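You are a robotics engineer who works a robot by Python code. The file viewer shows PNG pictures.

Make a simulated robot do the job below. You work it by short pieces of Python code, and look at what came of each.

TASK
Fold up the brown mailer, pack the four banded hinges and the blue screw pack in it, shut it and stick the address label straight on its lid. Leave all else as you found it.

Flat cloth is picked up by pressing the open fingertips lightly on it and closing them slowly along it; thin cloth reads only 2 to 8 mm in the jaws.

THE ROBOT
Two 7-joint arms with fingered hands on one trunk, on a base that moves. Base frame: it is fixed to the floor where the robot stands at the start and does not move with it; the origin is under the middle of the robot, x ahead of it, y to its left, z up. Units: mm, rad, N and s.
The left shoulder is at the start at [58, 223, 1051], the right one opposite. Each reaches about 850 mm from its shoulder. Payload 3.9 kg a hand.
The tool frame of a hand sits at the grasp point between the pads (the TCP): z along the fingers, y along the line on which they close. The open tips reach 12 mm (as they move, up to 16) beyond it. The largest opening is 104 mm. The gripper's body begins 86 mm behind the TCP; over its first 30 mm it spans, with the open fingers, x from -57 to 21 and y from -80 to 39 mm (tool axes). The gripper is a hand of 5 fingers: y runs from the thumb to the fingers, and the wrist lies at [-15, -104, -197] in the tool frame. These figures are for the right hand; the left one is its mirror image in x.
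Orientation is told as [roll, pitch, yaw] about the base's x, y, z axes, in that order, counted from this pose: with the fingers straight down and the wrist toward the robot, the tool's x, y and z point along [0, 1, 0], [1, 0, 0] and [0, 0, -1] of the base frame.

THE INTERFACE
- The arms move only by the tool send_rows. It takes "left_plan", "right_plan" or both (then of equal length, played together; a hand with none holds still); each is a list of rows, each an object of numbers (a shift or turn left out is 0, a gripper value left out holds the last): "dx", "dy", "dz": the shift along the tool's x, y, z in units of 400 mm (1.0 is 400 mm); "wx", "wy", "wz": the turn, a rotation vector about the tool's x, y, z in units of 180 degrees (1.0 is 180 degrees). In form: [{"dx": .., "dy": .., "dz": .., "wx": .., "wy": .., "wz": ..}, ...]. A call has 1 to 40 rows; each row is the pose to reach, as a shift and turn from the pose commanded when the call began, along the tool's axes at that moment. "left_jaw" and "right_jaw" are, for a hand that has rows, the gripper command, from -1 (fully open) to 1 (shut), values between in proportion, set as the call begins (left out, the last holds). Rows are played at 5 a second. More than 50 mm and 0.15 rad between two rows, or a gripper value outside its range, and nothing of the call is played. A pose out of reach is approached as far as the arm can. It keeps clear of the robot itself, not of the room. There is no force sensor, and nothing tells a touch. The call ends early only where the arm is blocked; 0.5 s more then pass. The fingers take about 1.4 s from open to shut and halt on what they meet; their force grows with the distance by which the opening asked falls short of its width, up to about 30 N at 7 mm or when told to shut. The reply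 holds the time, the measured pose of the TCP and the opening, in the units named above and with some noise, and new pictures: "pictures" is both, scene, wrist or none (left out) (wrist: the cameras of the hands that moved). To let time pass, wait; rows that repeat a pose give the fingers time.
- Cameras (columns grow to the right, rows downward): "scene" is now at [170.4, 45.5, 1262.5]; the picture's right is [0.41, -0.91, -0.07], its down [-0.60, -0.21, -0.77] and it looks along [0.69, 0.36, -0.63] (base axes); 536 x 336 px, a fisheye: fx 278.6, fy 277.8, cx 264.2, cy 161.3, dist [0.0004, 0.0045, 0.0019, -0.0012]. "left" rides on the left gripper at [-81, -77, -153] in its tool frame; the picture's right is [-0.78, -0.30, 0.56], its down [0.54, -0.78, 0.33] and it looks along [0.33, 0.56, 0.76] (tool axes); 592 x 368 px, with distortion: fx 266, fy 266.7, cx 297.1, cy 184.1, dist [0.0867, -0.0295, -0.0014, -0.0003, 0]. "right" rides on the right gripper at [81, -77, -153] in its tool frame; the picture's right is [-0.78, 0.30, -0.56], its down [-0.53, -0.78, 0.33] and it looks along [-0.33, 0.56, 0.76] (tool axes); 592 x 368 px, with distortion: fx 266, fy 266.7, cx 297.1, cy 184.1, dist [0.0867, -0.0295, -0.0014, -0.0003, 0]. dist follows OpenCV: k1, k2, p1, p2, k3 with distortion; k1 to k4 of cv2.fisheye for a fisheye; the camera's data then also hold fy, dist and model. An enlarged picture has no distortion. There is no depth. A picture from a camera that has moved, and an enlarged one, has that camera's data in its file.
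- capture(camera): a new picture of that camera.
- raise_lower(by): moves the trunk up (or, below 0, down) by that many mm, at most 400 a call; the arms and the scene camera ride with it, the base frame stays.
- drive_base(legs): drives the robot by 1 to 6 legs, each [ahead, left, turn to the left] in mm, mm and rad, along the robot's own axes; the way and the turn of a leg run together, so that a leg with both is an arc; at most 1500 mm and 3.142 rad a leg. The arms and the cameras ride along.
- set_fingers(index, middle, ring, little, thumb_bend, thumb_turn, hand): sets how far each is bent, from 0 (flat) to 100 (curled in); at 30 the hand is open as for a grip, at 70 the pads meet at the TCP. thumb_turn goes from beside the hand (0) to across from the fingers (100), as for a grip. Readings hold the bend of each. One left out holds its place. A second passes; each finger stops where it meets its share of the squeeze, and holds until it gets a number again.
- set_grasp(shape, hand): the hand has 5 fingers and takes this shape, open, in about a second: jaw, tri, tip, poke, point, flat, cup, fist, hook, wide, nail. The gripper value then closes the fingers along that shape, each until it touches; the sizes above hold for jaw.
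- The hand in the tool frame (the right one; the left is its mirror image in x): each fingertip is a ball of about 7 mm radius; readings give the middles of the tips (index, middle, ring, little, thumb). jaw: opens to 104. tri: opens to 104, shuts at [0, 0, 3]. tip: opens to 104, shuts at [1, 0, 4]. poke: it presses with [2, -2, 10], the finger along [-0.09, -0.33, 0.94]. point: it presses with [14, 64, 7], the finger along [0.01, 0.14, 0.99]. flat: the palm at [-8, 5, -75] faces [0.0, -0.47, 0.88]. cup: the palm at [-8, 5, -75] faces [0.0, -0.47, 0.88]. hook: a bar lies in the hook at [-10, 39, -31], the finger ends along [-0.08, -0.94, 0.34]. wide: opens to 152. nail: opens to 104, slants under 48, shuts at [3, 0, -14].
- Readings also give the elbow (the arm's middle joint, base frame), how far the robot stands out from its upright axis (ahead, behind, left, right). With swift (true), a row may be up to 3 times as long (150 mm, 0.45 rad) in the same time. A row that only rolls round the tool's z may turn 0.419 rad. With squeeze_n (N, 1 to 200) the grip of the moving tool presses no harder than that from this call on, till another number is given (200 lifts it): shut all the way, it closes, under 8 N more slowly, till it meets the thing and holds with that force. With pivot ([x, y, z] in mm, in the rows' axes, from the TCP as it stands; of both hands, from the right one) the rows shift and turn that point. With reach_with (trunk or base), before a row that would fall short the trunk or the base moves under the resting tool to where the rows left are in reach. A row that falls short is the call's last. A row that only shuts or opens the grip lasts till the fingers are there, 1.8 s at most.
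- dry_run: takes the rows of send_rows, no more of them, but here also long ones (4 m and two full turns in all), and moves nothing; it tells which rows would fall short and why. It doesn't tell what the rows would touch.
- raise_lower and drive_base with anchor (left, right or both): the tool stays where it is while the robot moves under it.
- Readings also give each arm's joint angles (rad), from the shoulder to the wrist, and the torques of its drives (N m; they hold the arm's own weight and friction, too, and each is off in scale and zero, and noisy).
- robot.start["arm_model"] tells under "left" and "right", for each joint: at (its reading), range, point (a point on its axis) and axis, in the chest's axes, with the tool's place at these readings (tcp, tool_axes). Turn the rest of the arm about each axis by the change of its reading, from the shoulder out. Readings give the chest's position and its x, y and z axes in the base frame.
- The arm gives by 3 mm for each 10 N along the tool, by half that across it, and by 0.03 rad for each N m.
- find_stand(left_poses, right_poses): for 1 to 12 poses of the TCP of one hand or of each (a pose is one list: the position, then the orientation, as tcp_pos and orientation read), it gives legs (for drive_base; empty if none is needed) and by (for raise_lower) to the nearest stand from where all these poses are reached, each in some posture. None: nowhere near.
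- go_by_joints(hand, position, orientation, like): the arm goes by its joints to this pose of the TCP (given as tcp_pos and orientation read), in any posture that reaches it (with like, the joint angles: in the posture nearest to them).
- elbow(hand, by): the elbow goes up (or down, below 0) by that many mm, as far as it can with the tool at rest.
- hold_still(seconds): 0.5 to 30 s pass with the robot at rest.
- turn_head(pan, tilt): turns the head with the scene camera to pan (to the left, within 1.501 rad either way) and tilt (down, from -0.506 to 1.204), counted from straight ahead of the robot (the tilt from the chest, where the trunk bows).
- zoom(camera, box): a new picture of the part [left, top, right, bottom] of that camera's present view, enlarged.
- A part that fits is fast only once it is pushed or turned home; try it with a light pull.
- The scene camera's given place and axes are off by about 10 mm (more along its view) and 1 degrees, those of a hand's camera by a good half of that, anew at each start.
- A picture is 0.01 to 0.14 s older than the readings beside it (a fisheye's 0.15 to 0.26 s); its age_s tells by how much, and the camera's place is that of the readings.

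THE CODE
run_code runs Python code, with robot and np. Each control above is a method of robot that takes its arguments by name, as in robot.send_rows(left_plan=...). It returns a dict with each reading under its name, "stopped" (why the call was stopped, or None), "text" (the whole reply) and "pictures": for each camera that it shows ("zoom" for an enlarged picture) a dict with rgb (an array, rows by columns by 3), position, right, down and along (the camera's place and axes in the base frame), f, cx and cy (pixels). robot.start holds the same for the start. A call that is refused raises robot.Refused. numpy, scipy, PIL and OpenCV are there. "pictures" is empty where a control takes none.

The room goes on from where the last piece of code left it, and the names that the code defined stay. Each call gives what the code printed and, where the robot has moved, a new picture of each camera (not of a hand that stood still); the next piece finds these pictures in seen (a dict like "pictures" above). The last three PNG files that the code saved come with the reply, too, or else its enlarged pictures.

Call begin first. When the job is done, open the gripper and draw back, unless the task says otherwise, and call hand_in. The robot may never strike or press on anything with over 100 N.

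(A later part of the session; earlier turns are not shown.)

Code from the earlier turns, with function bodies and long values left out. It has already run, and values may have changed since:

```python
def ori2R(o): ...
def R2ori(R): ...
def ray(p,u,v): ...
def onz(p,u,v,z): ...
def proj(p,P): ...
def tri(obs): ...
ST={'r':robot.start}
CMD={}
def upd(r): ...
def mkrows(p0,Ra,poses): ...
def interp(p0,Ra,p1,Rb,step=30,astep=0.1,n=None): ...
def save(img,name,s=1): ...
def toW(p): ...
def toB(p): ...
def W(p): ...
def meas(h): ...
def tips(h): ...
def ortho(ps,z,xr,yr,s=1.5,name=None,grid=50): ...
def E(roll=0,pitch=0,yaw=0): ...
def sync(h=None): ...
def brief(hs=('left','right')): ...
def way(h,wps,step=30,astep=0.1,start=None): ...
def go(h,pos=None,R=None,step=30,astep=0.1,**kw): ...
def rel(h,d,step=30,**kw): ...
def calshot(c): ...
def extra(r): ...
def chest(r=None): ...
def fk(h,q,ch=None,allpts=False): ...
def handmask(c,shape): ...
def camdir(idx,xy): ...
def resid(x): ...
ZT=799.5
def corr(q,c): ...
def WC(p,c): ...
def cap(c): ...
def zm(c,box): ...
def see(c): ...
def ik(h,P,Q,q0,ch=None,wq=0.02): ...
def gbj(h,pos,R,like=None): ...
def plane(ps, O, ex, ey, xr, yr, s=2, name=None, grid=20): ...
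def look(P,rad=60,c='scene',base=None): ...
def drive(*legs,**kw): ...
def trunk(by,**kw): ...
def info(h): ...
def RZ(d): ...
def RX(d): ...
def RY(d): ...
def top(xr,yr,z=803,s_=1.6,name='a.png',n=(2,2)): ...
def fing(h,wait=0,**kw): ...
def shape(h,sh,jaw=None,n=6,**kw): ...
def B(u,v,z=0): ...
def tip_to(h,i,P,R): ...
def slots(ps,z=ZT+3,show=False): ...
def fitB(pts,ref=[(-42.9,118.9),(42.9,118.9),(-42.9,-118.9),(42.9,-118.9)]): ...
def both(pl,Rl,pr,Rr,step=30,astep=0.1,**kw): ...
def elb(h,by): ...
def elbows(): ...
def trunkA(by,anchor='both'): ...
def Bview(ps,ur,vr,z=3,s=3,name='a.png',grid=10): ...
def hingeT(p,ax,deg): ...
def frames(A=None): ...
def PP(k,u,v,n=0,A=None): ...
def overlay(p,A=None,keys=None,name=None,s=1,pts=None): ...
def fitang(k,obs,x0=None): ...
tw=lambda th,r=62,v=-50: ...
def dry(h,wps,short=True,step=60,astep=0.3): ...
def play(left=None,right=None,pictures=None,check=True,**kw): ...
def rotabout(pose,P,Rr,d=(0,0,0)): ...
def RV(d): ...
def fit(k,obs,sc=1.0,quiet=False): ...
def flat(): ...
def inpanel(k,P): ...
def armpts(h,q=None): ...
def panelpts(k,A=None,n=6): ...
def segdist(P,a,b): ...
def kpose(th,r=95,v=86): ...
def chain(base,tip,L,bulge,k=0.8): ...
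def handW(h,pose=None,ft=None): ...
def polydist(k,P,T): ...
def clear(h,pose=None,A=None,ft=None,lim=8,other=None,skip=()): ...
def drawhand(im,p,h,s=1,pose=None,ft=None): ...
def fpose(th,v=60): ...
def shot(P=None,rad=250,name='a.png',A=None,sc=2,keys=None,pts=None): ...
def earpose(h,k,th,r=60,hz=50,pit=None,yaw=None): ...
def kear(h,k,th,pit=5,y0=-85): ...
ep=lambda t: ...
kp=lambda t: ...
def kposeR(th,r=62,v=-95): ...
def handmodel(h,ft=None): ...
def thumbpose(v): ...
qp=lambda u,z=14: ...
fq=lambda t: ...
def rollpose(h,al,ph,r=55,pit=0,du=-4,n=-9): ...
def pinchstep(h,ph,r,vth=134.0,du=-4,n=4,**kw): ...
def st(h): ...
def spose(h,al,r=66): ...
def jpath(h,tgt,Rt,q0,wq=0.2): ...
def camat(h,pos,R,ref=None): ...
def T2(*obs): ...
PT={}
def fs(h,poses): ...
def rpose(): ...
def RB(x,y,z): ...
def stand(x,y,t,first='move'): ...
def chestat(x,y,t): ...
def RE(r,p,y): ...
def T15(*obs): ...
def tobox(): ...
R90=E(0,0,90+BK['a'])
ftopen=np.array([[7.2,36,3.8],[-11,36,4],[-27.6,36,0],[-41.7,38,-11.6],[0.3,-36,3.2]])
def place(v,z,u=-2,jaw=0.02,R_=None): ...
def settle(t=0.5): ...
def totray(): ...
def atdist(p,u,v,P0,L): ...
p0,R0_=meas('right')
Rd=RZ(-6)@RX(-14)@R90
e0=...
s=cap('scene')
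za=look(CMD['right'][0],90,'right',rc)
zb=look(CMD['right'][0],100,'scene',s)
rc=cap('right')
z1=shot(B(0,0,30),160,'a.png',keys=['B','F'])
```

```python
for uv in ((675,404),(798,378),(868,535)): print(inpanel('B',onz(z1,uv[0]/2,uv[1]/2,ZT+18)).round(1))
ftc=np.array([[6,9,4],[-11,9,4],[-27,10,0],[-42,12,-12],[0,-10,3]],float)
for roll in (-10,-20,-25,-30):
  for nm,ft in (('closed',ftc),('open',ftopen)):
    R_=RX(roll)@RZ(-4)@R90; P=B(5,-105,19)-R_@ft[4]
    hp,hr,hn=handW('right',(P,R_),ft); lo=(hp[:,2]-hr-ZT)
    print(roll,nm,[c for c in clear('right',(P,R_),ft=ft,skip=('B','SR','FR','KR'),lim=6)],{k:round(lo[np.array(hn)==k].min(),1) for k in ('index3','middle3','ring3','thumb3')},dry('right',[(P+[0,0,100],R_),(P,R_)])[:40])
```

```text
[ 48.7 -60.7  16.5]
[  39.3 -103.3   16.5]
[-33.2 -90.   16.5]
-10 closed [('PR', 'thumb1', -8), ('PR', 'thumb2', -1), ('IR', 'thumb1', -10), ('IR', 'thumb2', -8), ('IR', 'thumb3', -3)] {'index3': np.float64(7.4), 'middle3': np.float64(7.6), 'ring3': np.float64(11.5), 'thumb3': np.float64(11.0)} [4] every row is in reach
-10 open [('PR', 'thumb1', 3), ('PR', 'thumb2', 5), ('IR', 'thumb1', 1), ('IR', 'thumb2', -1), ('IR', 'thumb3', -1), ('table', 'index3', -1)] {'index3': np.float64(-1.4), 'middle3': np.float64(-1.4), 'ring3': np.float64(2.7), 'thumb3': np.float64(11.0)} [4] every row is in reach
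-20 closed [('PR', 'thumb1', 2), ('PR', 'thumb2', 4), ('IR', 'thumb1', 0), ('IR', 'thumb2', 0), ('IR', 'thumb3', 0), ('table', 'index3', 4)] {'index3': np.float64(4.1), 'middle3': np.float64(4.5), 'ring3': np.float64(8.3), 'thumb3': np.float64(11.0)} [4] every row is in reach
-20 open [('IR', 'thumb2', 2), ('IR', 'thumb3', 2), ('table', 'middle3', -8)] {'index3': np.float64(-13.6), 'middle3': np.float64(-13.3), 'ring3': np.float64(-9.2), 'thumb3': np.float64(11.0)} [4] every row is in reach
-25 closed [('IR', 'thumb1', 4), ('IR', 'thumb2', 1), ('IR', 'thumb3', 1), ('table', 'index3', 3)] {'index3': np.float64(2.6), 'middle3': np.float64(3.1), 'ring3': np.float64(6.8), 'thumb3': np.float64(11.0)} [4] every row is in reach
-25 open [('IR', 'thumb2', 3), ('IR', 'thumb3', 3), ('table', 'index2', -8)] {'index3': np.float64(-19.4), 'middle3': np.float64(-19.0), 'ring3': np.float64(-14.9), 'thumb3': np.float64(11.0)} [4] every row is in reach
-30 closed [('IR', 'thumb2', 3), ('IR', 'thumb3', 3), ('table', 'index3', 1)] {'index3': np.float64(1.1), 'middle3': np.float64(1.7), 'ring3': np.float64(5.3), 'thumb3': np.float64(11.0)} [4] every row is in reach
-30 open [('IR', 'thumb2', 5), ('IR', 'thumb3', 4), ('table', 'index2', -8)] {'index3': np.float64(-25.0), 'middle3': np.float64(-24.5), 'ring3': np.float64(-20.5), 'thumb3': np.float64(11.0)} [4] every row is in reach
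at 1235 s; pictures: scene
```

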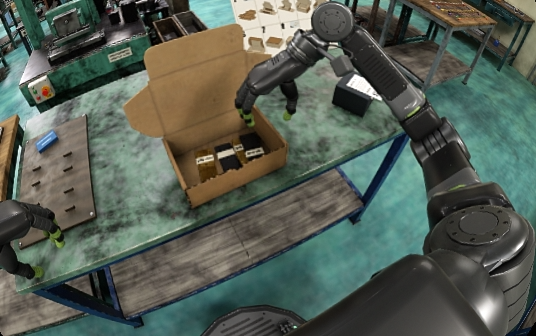

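```python
fing('right',1.2,index=12,middle=12,ring=12,little=12,thumb_bend=30,thumb_turn=100)
ft=np.array(ST['r']['right_fingertips'])
for roll in (0,-5,-10):
    R_=RX(roll)@R90; P=B(-6,-104,14)-R_@ft[4]
    hp,hr,hn=handW('right',(P,R_),ft); lo=(hp[:,2]-hr-ZT)
    P2=P+[0,24,0]
    print(roll,[c for c in clear('right',(P,R_),ft=ft,skip=('B','SR','FR','KR'),lim=6)],clear('right',(P2,R_),ft=ft,skip=('B','SR','FR','KR','SL','FL','KL'),lim=6),{k:round(lo[np.array(hn)==k].min(),1) for k in ('index3','middle3','ring3','thumb3')})
```

```text
right [12.0, 12.0, 12.0, 11.0, 33.0, 100.0] [[8.4, 83.1, -11.4], [-10.3, 89.2, -5.1], [-30.0, 83.9, -12.2], [-48.7, 68.9, -27.7], [-0.4, -59.9, 0.9]]
0 [('IR', 'thumb2', 4), ('IR', 'thumb3', 4)] [] {'index3': np.float64(19.0), 'middle3': np.float64(12.7), 'ring3': np.float64(19.8), 'thumb3': np.float64(6.0)}
-5 [('IR', 'thumb2', 6), ('IR', 'thumb3', 5), ('table', 'middle3', 0)] [('table', 'middle3', 0)] {'index3': np.float64(6.5), 'middle3': np.float64(-0.3), 'ring3': np.float64(7.2), 'thumb3': np.float64(6.0)}
-10 [('IR', 'thumb3', 5), ('table', 'middle3', -8)] [('table', 'middle3', -8)] {'index3': np.float64(-6.0), 'middle3': np.float64(-13.3), 'ring3': np.float64(-5.4), 'thumb3': np.float64(6.0)}
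at 1238 s; pictures: scene, right
```

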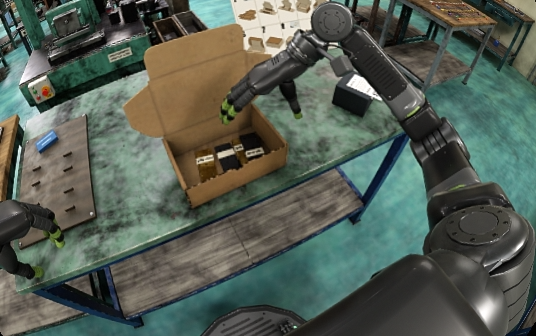

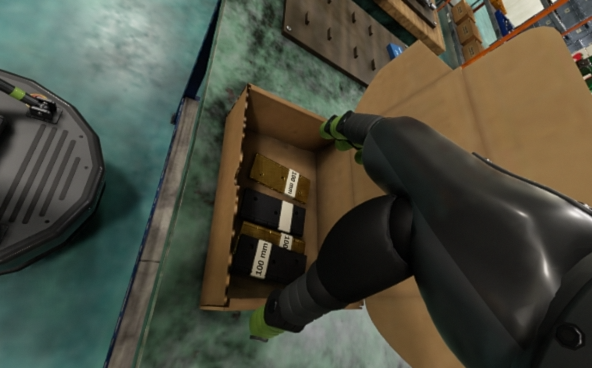

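```python
R_=RX(1.5)@R90
def th(u,v,z): return B(u,v,z)-R_@ft[4]
go('right',th(-5,-104,130),R_); settle(0.5)
go('right',th(-5,-105,35),R_,step=15); settle(0.5); st('right')
go('right',th(-5,-105,14.5),R_,step=5); settle(0.5); st('right')
go('right',th(-2,-82,14.5),R_,step=4); settle(0.5); st('right')
go('right',th(-2,-90,15),R_); go('right',th(-2,-90,135),R_,step=20)
shape('right','jaw',-0.4)
go('right',RB(430,-250,980),RE(0,0,70)); settle(0.5)
z1=shot(B(0,0,30),160,'a.png',keys=['B','F'])
```

```text
128.2 [[35.6, 50.1], [41.9, 43.9], [36.5, 50.9], [-106.3, 32.6]] err [ 1.5 -2.   0.5] other [0. 0. 0.]
128.2 [[36.1, 28.5], [42.5, 22.3], [37.0, 29.3], [-105.7, 11.0]] err [ 0.5 -1.5 -0.6] other [0. 0. 0.]
134.9 [[60.3, 28.7], [66.6, 22.5], [61.2, 29.5], [-89.5, 15.3]] err [ 0.6 -0.3 -0.4] other [-0.1  0.   0.1]
right jaw [42.0, 41.0, 42.0, 44.0, 42.0, 99.0] [[6.9, 43.4, 4.3], [-10.5, 44.6, 3.1], [-28.1, 43.5, 0.5], [-42.1, 41.8, -11.7], [-0.2, -44.5, 2.7]] 73.5
at 1255 s; pictures: scene, right, a.png
```

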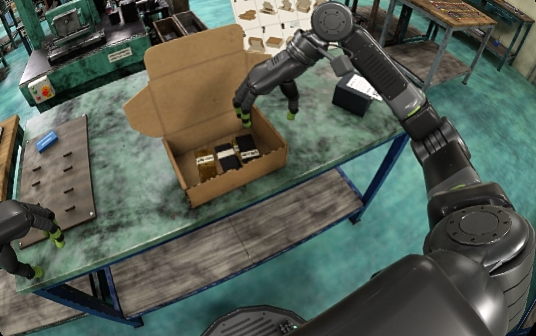

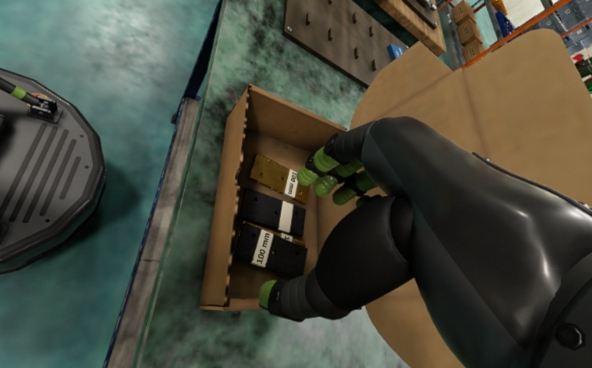

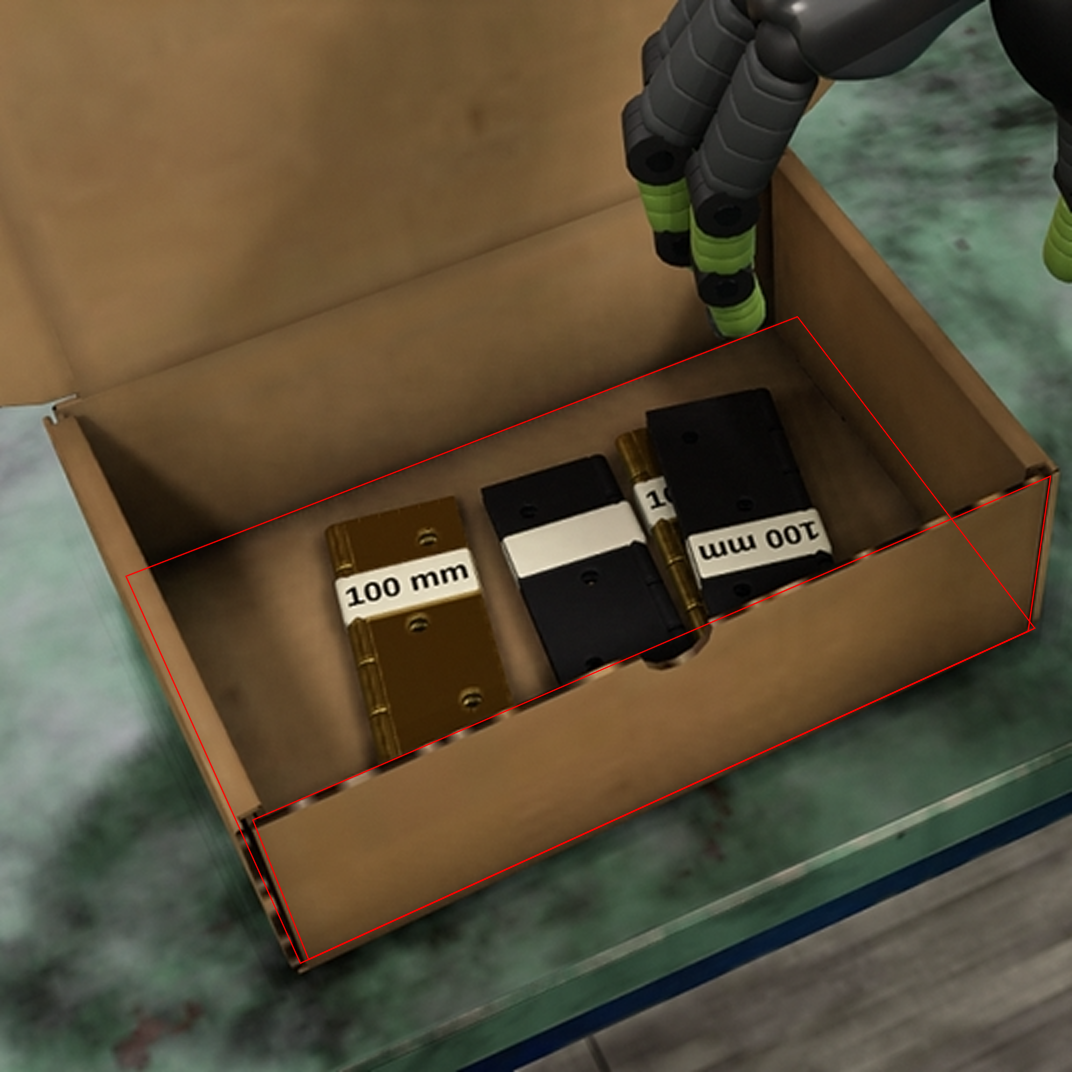

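```python
go('right',RB(430,-190,980),RE(0,0,70)); stand(80,500,0.6)
RP=E(0,0,19)
print(dry('right',[((700,490,930),RP),((874,492,890),RP),((874,492,824),RP)]))
go('right',(700,490,930),RP); go('right',(868,490,890),RP); settle(1.0); brief(['right']); elbows(); print(ST['r']['right_joint angles'])
rc=cap('right'); s=cap('scene')
za=look((874,492,825),80,'right',rc); zb=look((874,492,835),90,'scene',s)
overlay(za,keys=['B'],name='a.png',s=1.5,pts=list(PT['P'])); overlay(zb,keys=['B'],name='b.png',s=1.5,pts=list(PT['P']));
```

```text
robot at [ 79.631 495.28 ] 0.6000000000000001
[10] every row is in reach
right: p=[869.8 491.7 890.3] ori=[-0.1  0.  18.9] err=[1.8 1.7 0.3] aerr=[-0.1 -0.  -0.1] w=73.5 bend=[42.0, 42.0, 42.0, 44.0, 42.0, 99.0]
elbows [ -59.  986. 1007.] [ 520.  286. 1022.]
[1.002, 0.693, -0.492, 1.061, 0.649, -1.204, 0.286]
at 1266 s; pictures: scene, right, left, a.png, b.png
```

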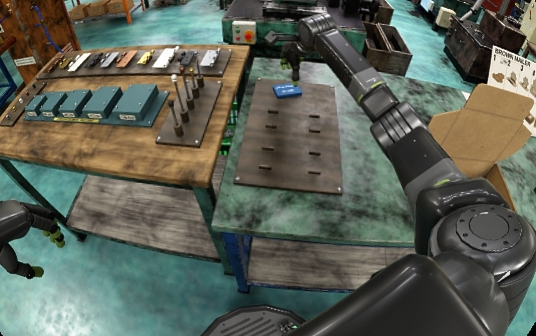

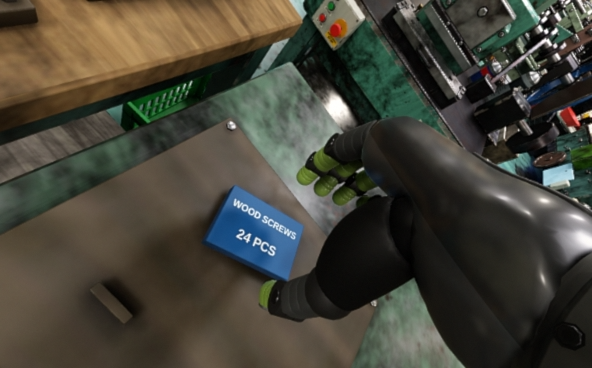

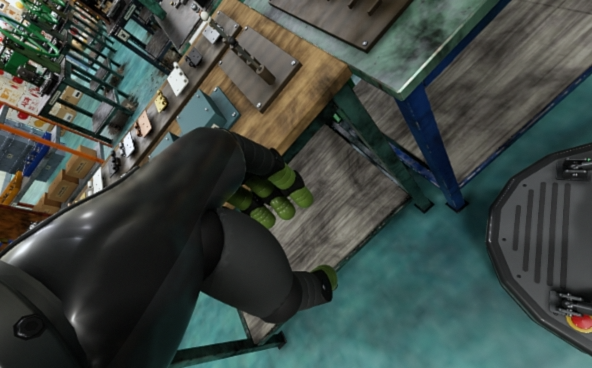

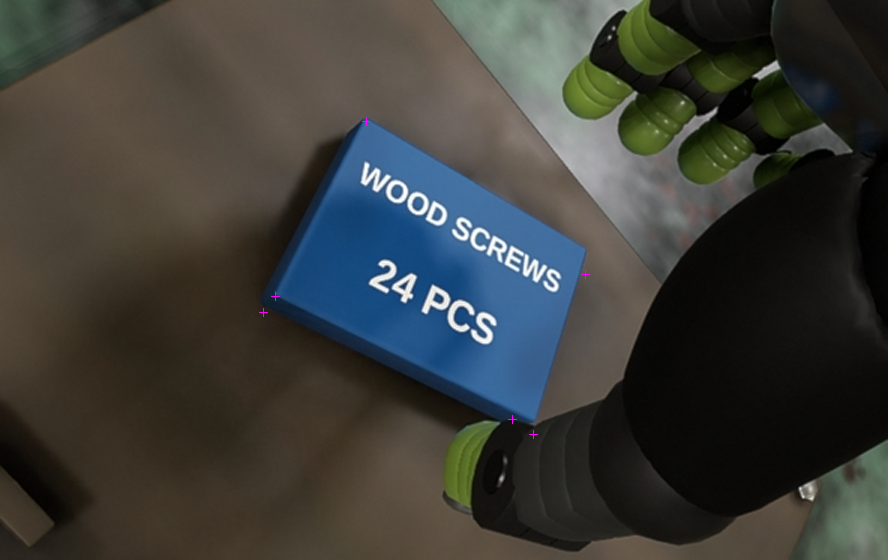

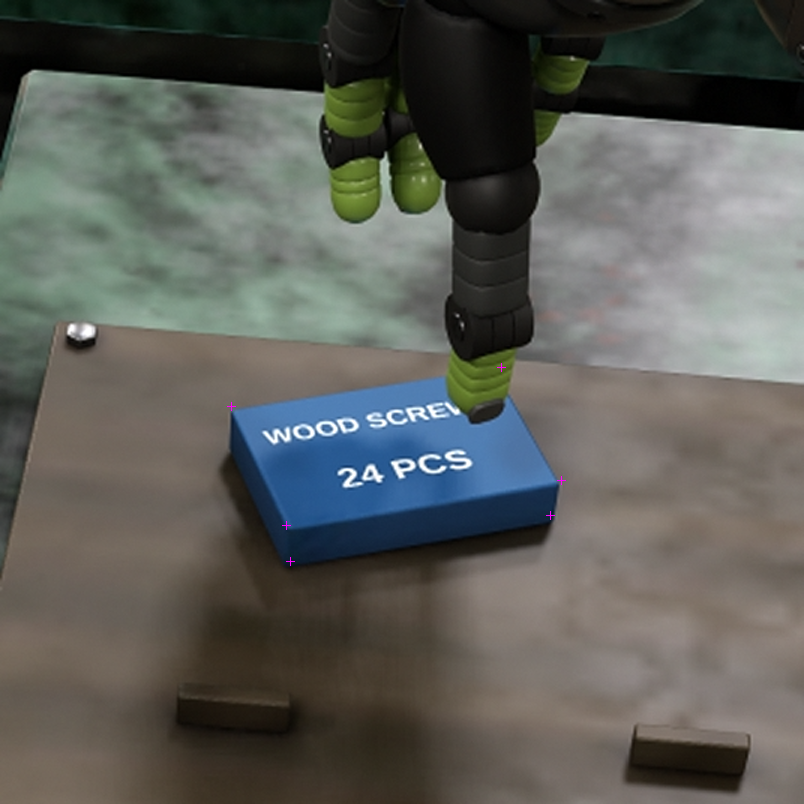

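```python
Q=np.array([onz(za,u/1.5,v/1.5,824) for u,v in ((366,120),(586,249),(535,421),(277,295))]); print(Q.round(1),Q.mean(0))
d=(Q[0]-Q[3])+(Q[1]-Q[2]); yw=np.degrees(np.arctan2(d[1],d[0])); d2=(Q[0]-Q[1])+(Q[3]-Q[2]); yw2=np.degrees(np.arctan2(d2[1],d2[0]))-90; print(yw,yw2,np.linalg.norm(d)/2)
RP=E(0,0,(yw+yw2)/2); c=Q.mean(0)+RP@np.array([4,0,0])
go('right',(c[0],c[1],845),RP,right_jaw=-0.45); settle(0.6)
for z in (830,826,824):
    go('right',(c[0],c[1],z),RP); settle(0.5); e=meas('right')[0]-CMD['right'][0]
    print(z,e.round(1),tips('right')[[0,1,4]].round(1).tolist())
go('right',None,None,right_jaw=1,squeeze_n=12); settle(1.2); brief(['right'])
rel('right',[0,0,18],step=5); settle(2.0); brief(['right'])
rc=cap('right'); s=cap('scene')
za=look(CMD['right'][0],80,'right',rc); zb=look(CMD['right'][0],90,'scene',s)
save(za['rgb'],'a.png',1.5); save(zb['rgb'],'b.png',1.5)
```

```text
[[890.5 539.2 824. ]
 [918.7 465.6 824. ]
 [868.1 446.3 824. ]
 [840.1 520.2 824. ]] [879.369 492.842 824.   ]
20.76919978260226 20.85481927755383 54.02640523904348
830 [-1.1 -0.5  0.1] [[915.0, 517.4, 826.1], [922.5, 501.4, 826.0], [834.3, 480.9, 827.4]]
826 [-2.5  0.8 -0.5] [[913.6, 518.6, 821.5], [921.1, 502.6, 821.4], [832.9, 482.1, 822.8]]
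824 [-0.7 -0.4  0.2] [[915.4, 517.5, 820.2], [922.9, 501.5, 820.1], [834.7, 481.0, 821.5]]
right: p=[877.6 496.5 823.4] ori=[ 0.1  0.  20.6] err=[-0.3 -0.1 -0.6] aerr=[ 0.1  0.  -0.2] w=48.3 bend=[51.0, 52.0, 52.0, 56.0, 52.0, 100.0]
right: p=[877.3 497.  841.6] ori=[ 0.1  0.  20.6] err=[-0.7  0.4 -0.4] aerr=[ 0.1  0.  -0.2] w=48.0 bend=[51.0, 51.0, 52.0, 56.0, 53.0, 100.0]
at 1277 s; pictures: scene, right, a.png, b.png
```

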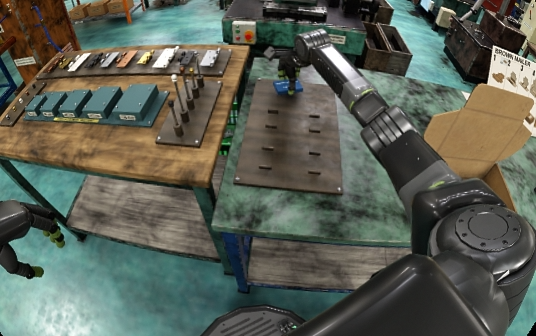

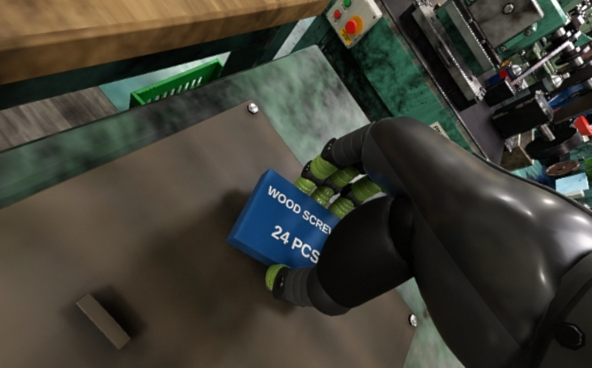

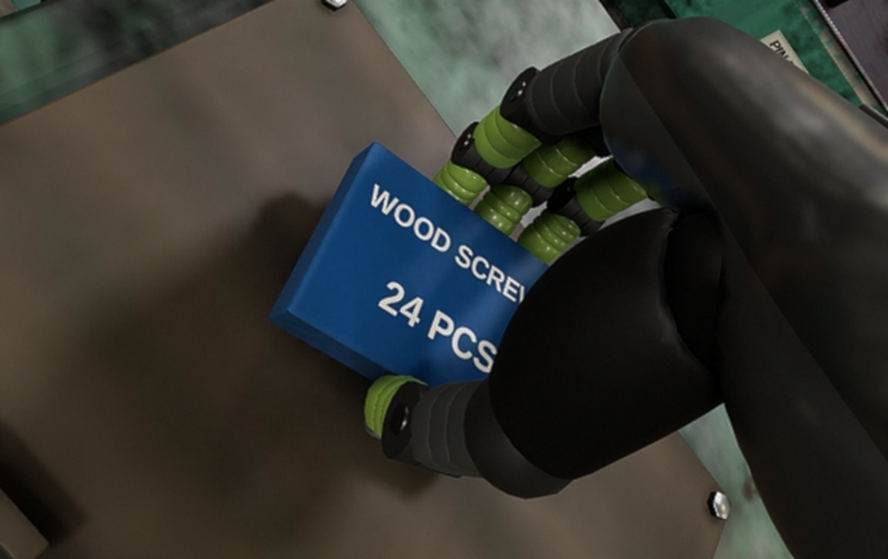

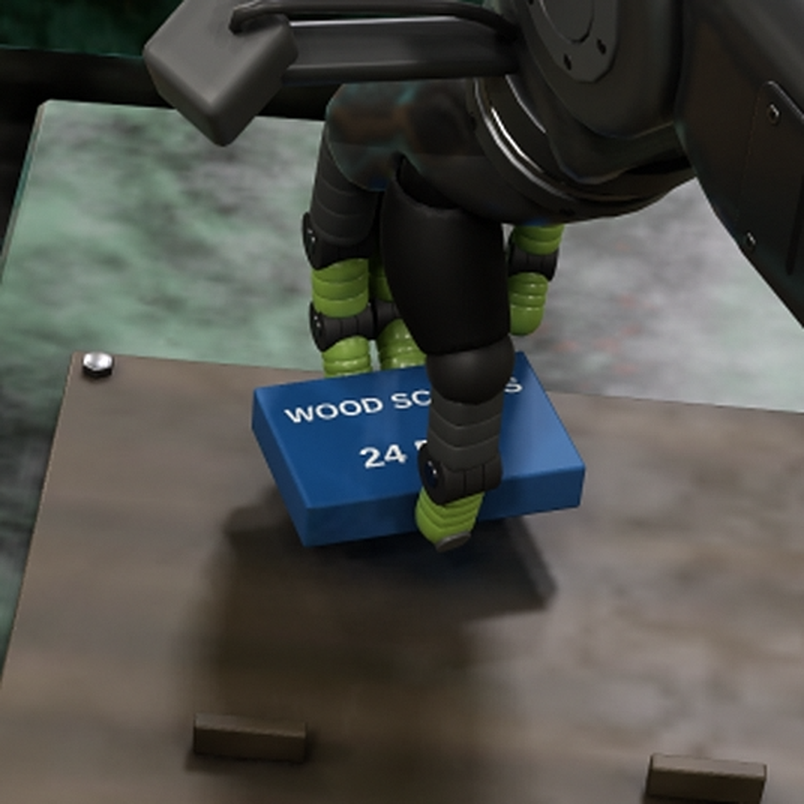

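```python
go('right',(850,485,900),None,step=20); go('right',(680,480,930),E(0,0,50),step=25); print(ST['r']['right_width'])
go('right',RB(450,-170,960),RE(0,0,70),step=25); print(ST['r']['right_width'])
stand(20,170,0); print(ST['r']['right_width'])
Rp=RZ(-6)@R90
place(24,23.5,u=0,jaw=-0.25,R_=Rp)
go('right',RB(430,-250,980),RE(0,0,70)); settle(0.5)
z1=shot(B(0,0,30),160,'a.png',keys=['B','F'])
```

```text
47.4
47.3
robot at [ 24.579 171.202] 0.01100000000000001
47.3
47.3 [[55.5, 18.5], [53.3, 18.6], [51.5, 22.1], [-9.7, 19.7]] err [-0.2 -0.   0.5] other [-0.   0.3 -0.1]
61.8 [[64.1, 18.5], [62.9, 18.1], [61.4, 20.7], [-15.1, 19.5]] err [-1.1  0.3 -0.6] other [ 0.1  0.3 -0.1]
at 1299 s; pictures: scene, right, left, a.png
```

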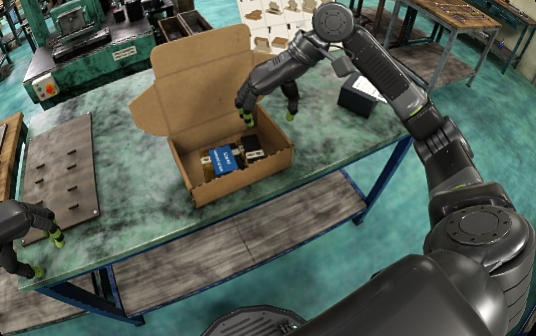

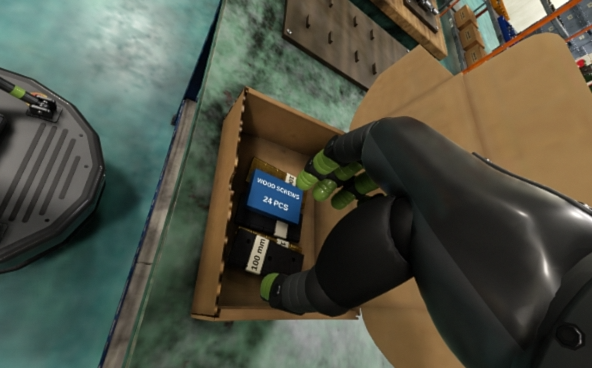

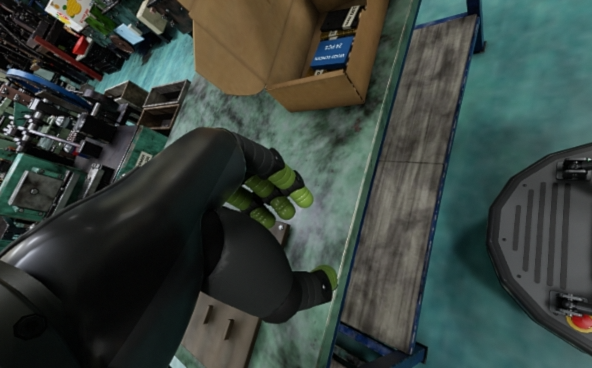

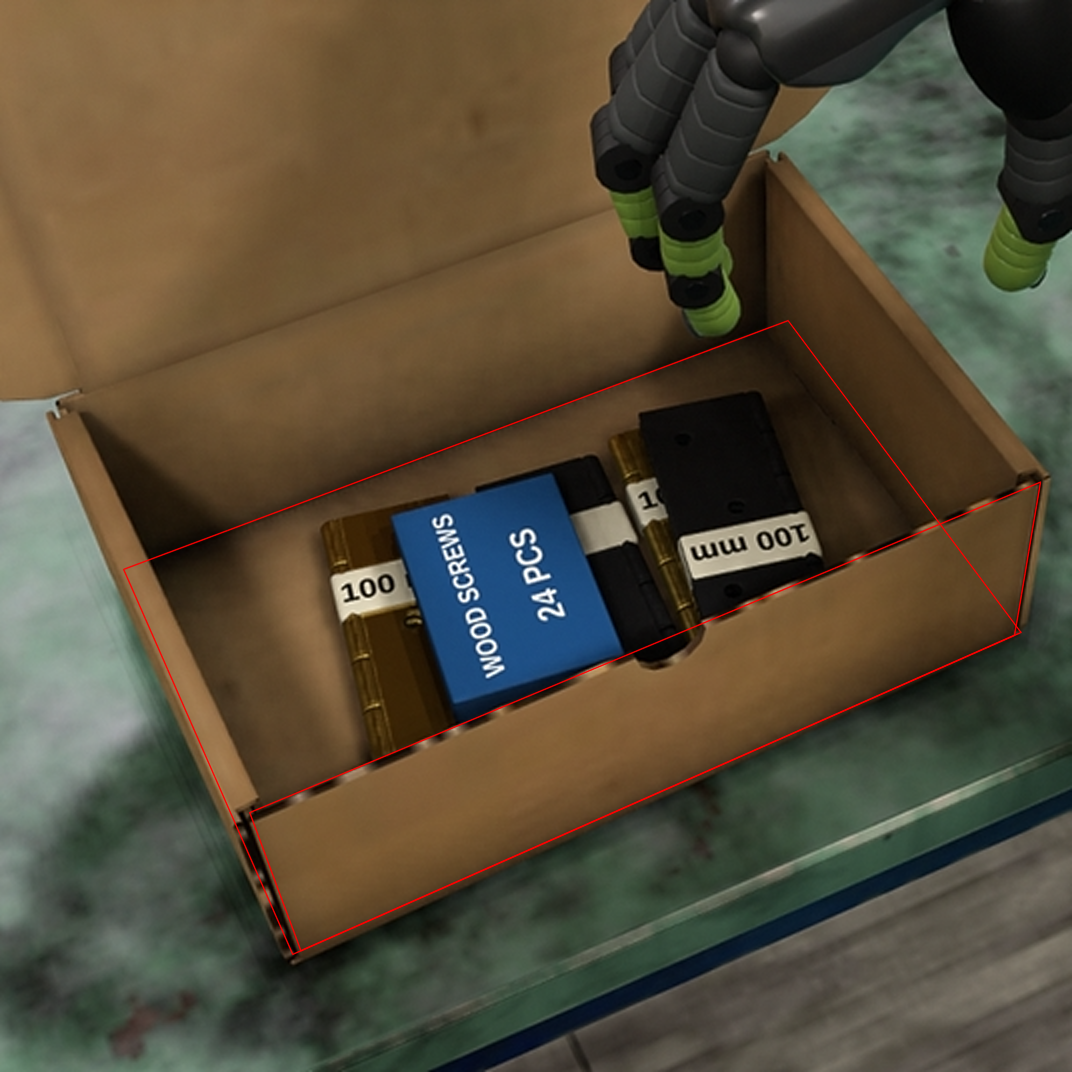

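```python
go('right',RB(330,-230,960),RE(0,0,50))
stand(-10,-200,0)
upd(robot.turn_head(pan=-0.2,tilt=0.6)); settle(0.6)
s=cap('scene'); zz=look((900,-470,960),230,'scene',s); save(zz['rgb'],'a.png',2)
```

```text
robot at [ -10.196 -192.546] 0.007000000000000006
at 1306 s; pictures: scene, right, left, a.png
```

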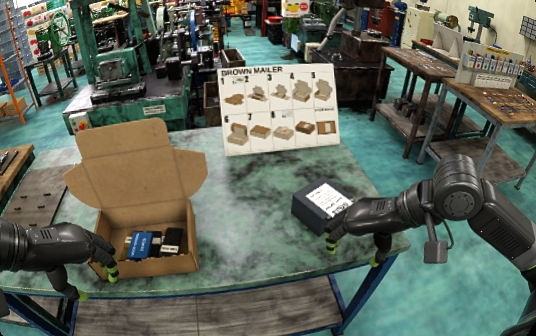

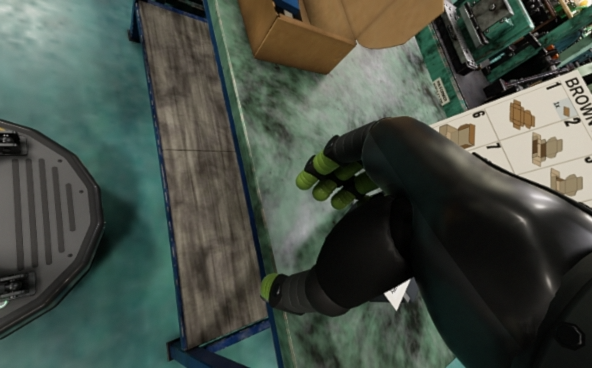

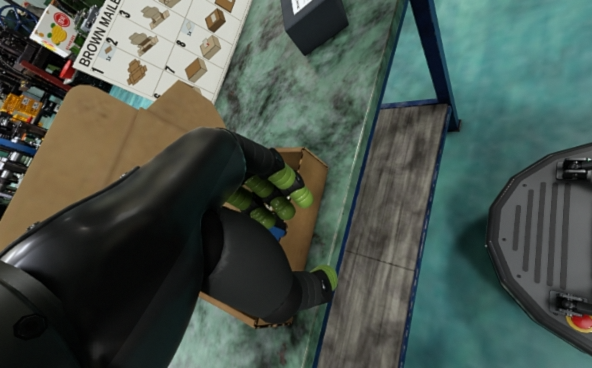

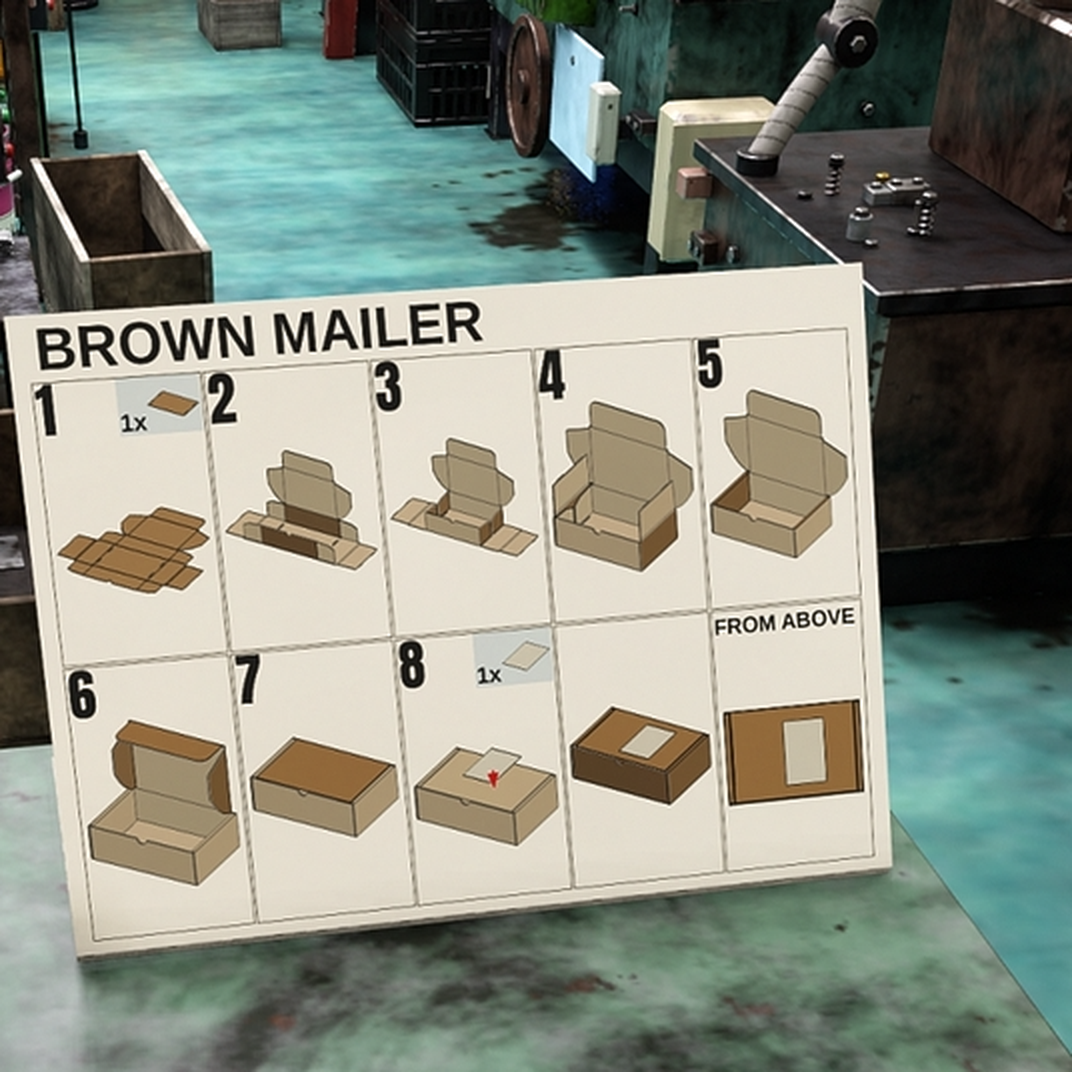

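```python
zl=zm('scene',[290,105,340,145]); save(zl['rgb'],'b.png',2); print(zl['rgb'].shape)
both(RB(310,260,1020),RE(0,0,-50),RB(310,-260,1020),RE(0,0,50))
stand(50,-10,0); trunk(70)
upd(robot.turn_head(pan=0,tilt=0.75)); settle(0.6)
z1=shot(B(30,0,140),250,'a.png',keys=['B','F','K','L','T','DL','DR'])
```

```text
(536, 536, 3)
robot at [ 51.312 -10.37 ] 0.0030000000000000027
chest [  24.807  -10.521 1232.1  ] [-345.0, 46.0]
at 1315 s; pictures: scene, right, left, b.png, a.png
```

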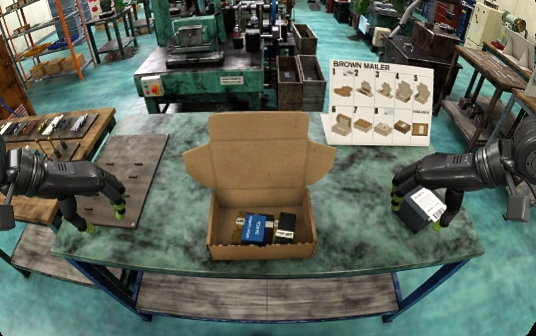

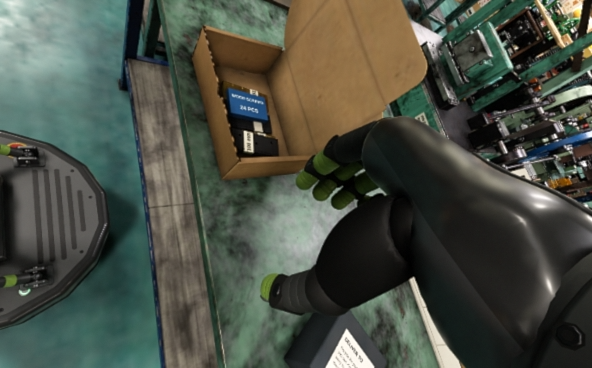

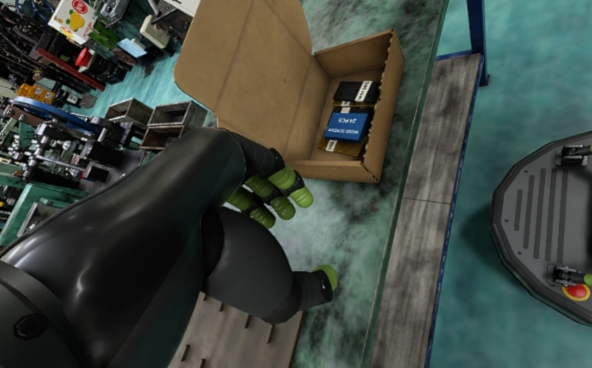

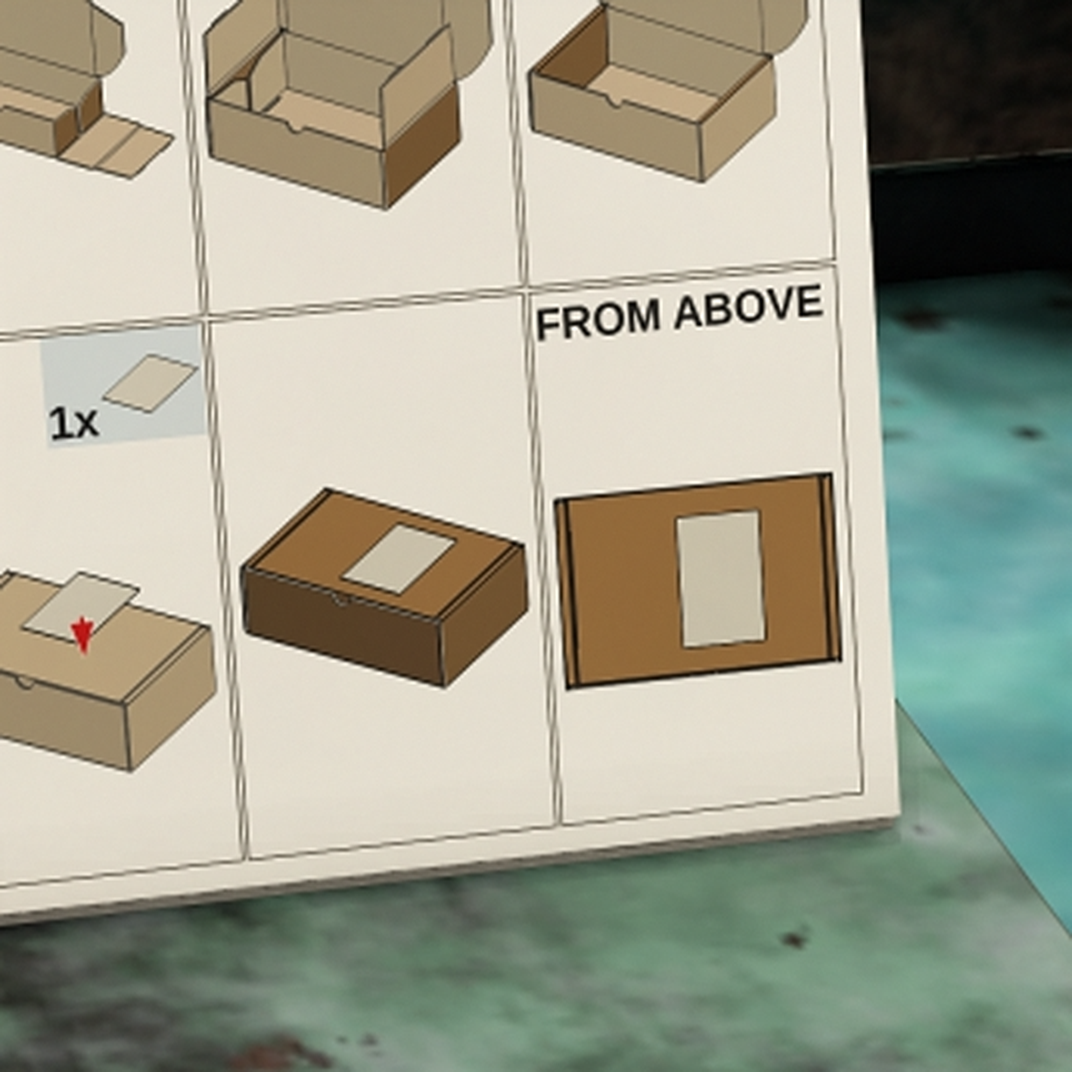

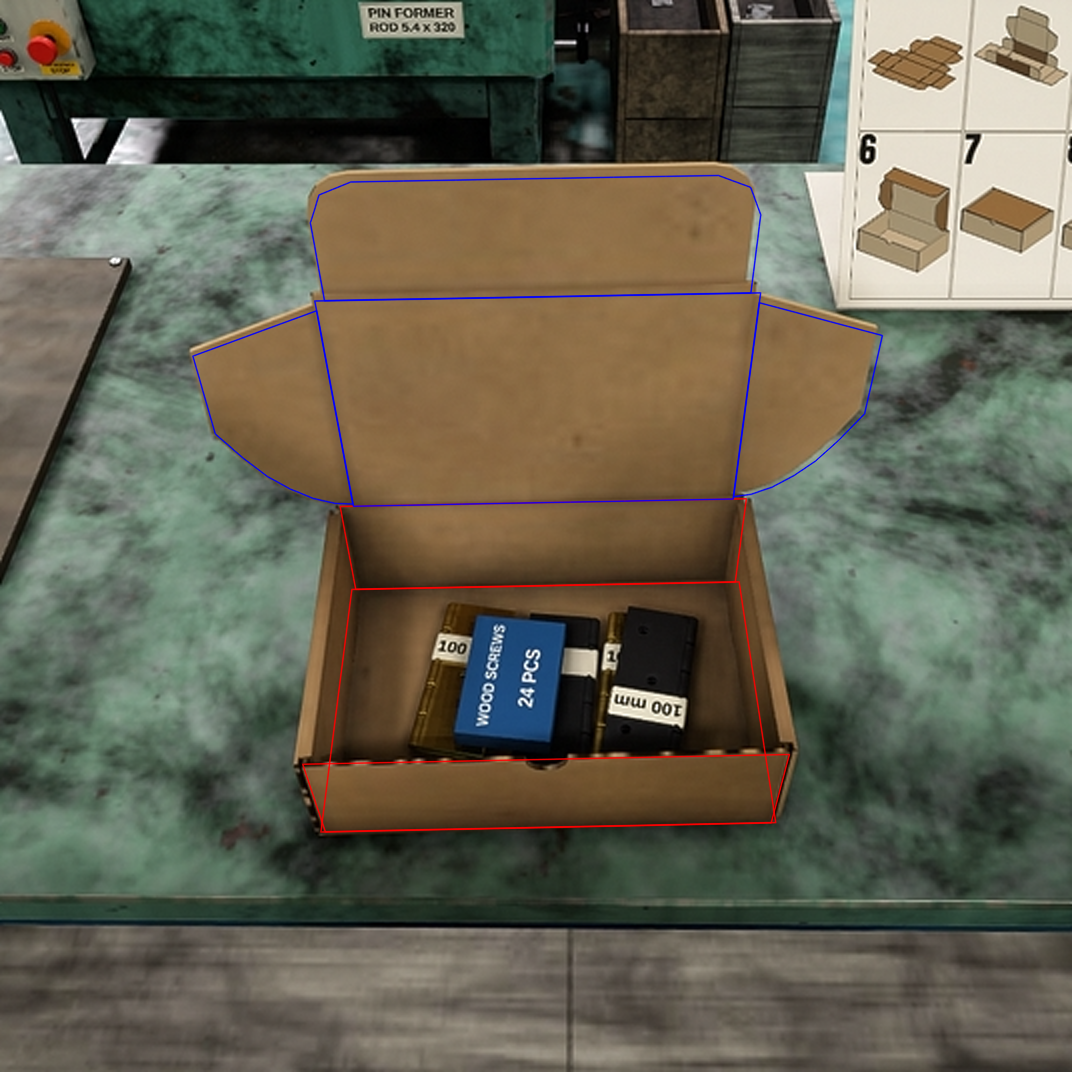

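```python
rc=cap('right'); lc=cap('left')
zr=look(B(40,0,150),230,'right',rc); zl_=look(B(40,0,150),230,'left',lc); zr['sc']=2; zl_['sc']=2
overlay(zr,keys=['B','F','K','L','T','DL','DR'],name='a.png',s=2); overlay(zl_,keys=['B','F','K','L','T','DL','DR'],name='b.png',s=2);
```

```text
at 1315 s; pictures: a.png, b.png
```

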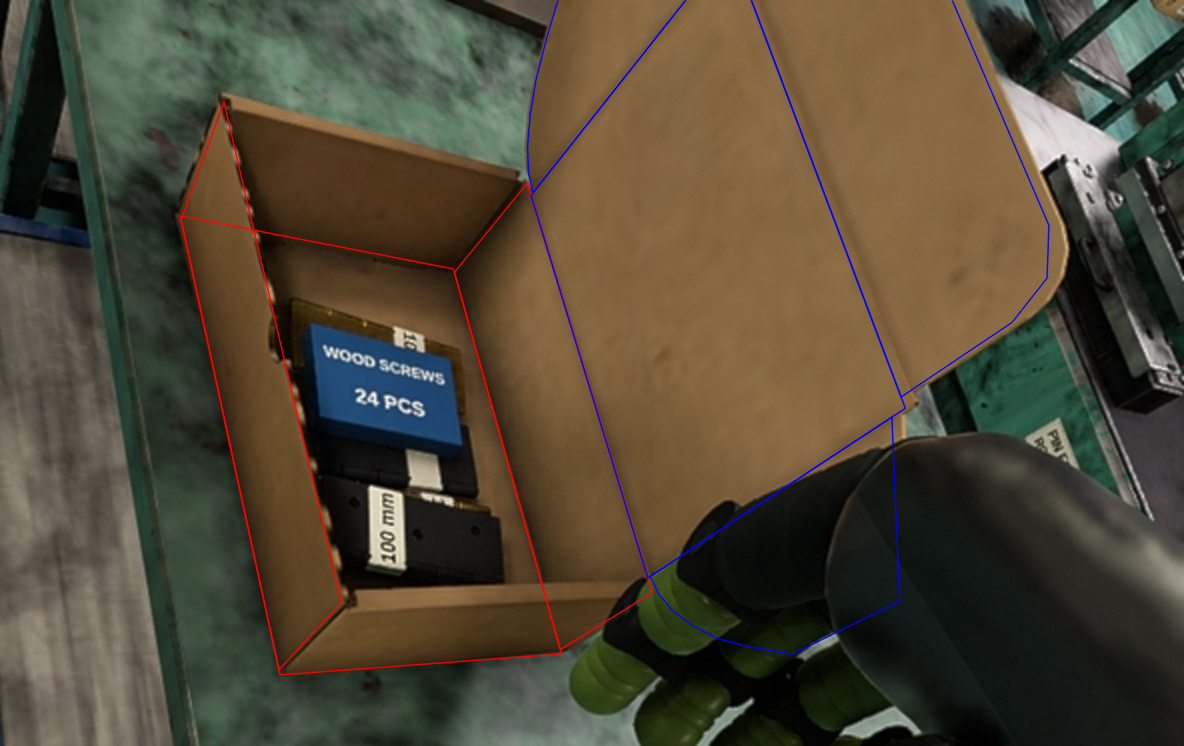

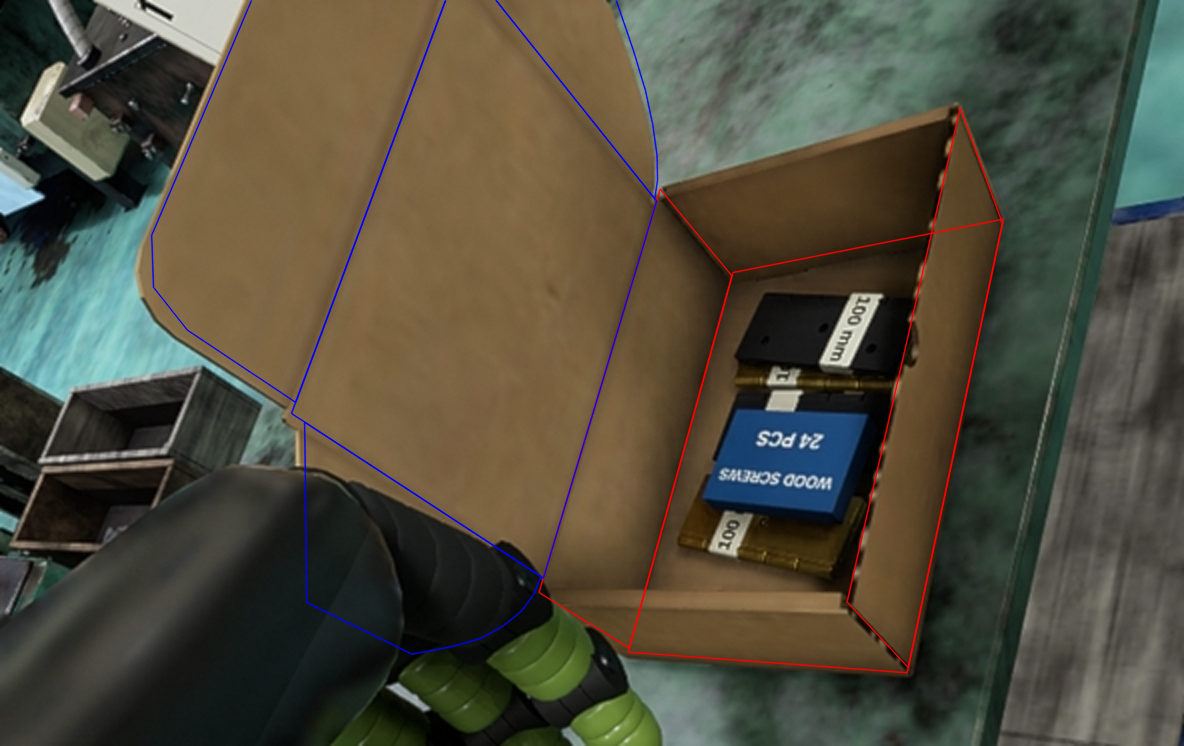

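```python
fit(['L','T','DL','DR'],[(z1,313,295,'L',317.5,114.5),(z1,756,285,'L',317.5,-114.5),(zr,916,403,'L',317.5,-114.5),(zl_,284,418,'L',317.5,114.5),(z1,535,167,'T',389,0),(z1,190,352,'DL',287,182.5),(z1,877,327,'DR',287,-182.5),(zr,1064,232,'T',389,-87),(zl_,141,245,'T',389,87)])
print(PP('T',317.5,0),PP('T',389,0))
```

```text
{'L': -0.5, 'T': -1.8, 'DL': 7.4, 'DR': -2.4} res [ 1.4 -0.7  1.3  0.3 -1.5  3.2 -0.5 -1.7 -0.4 -0.2  1.8  0.2  0.9 -0.4 -0.9 -0.2 -1.8 -1.6]
[ 615.624  -10.    1037.046] [ 622.47   -10.    1108.217]
at 1315 s; pictures: none, as the robot has not moved
```

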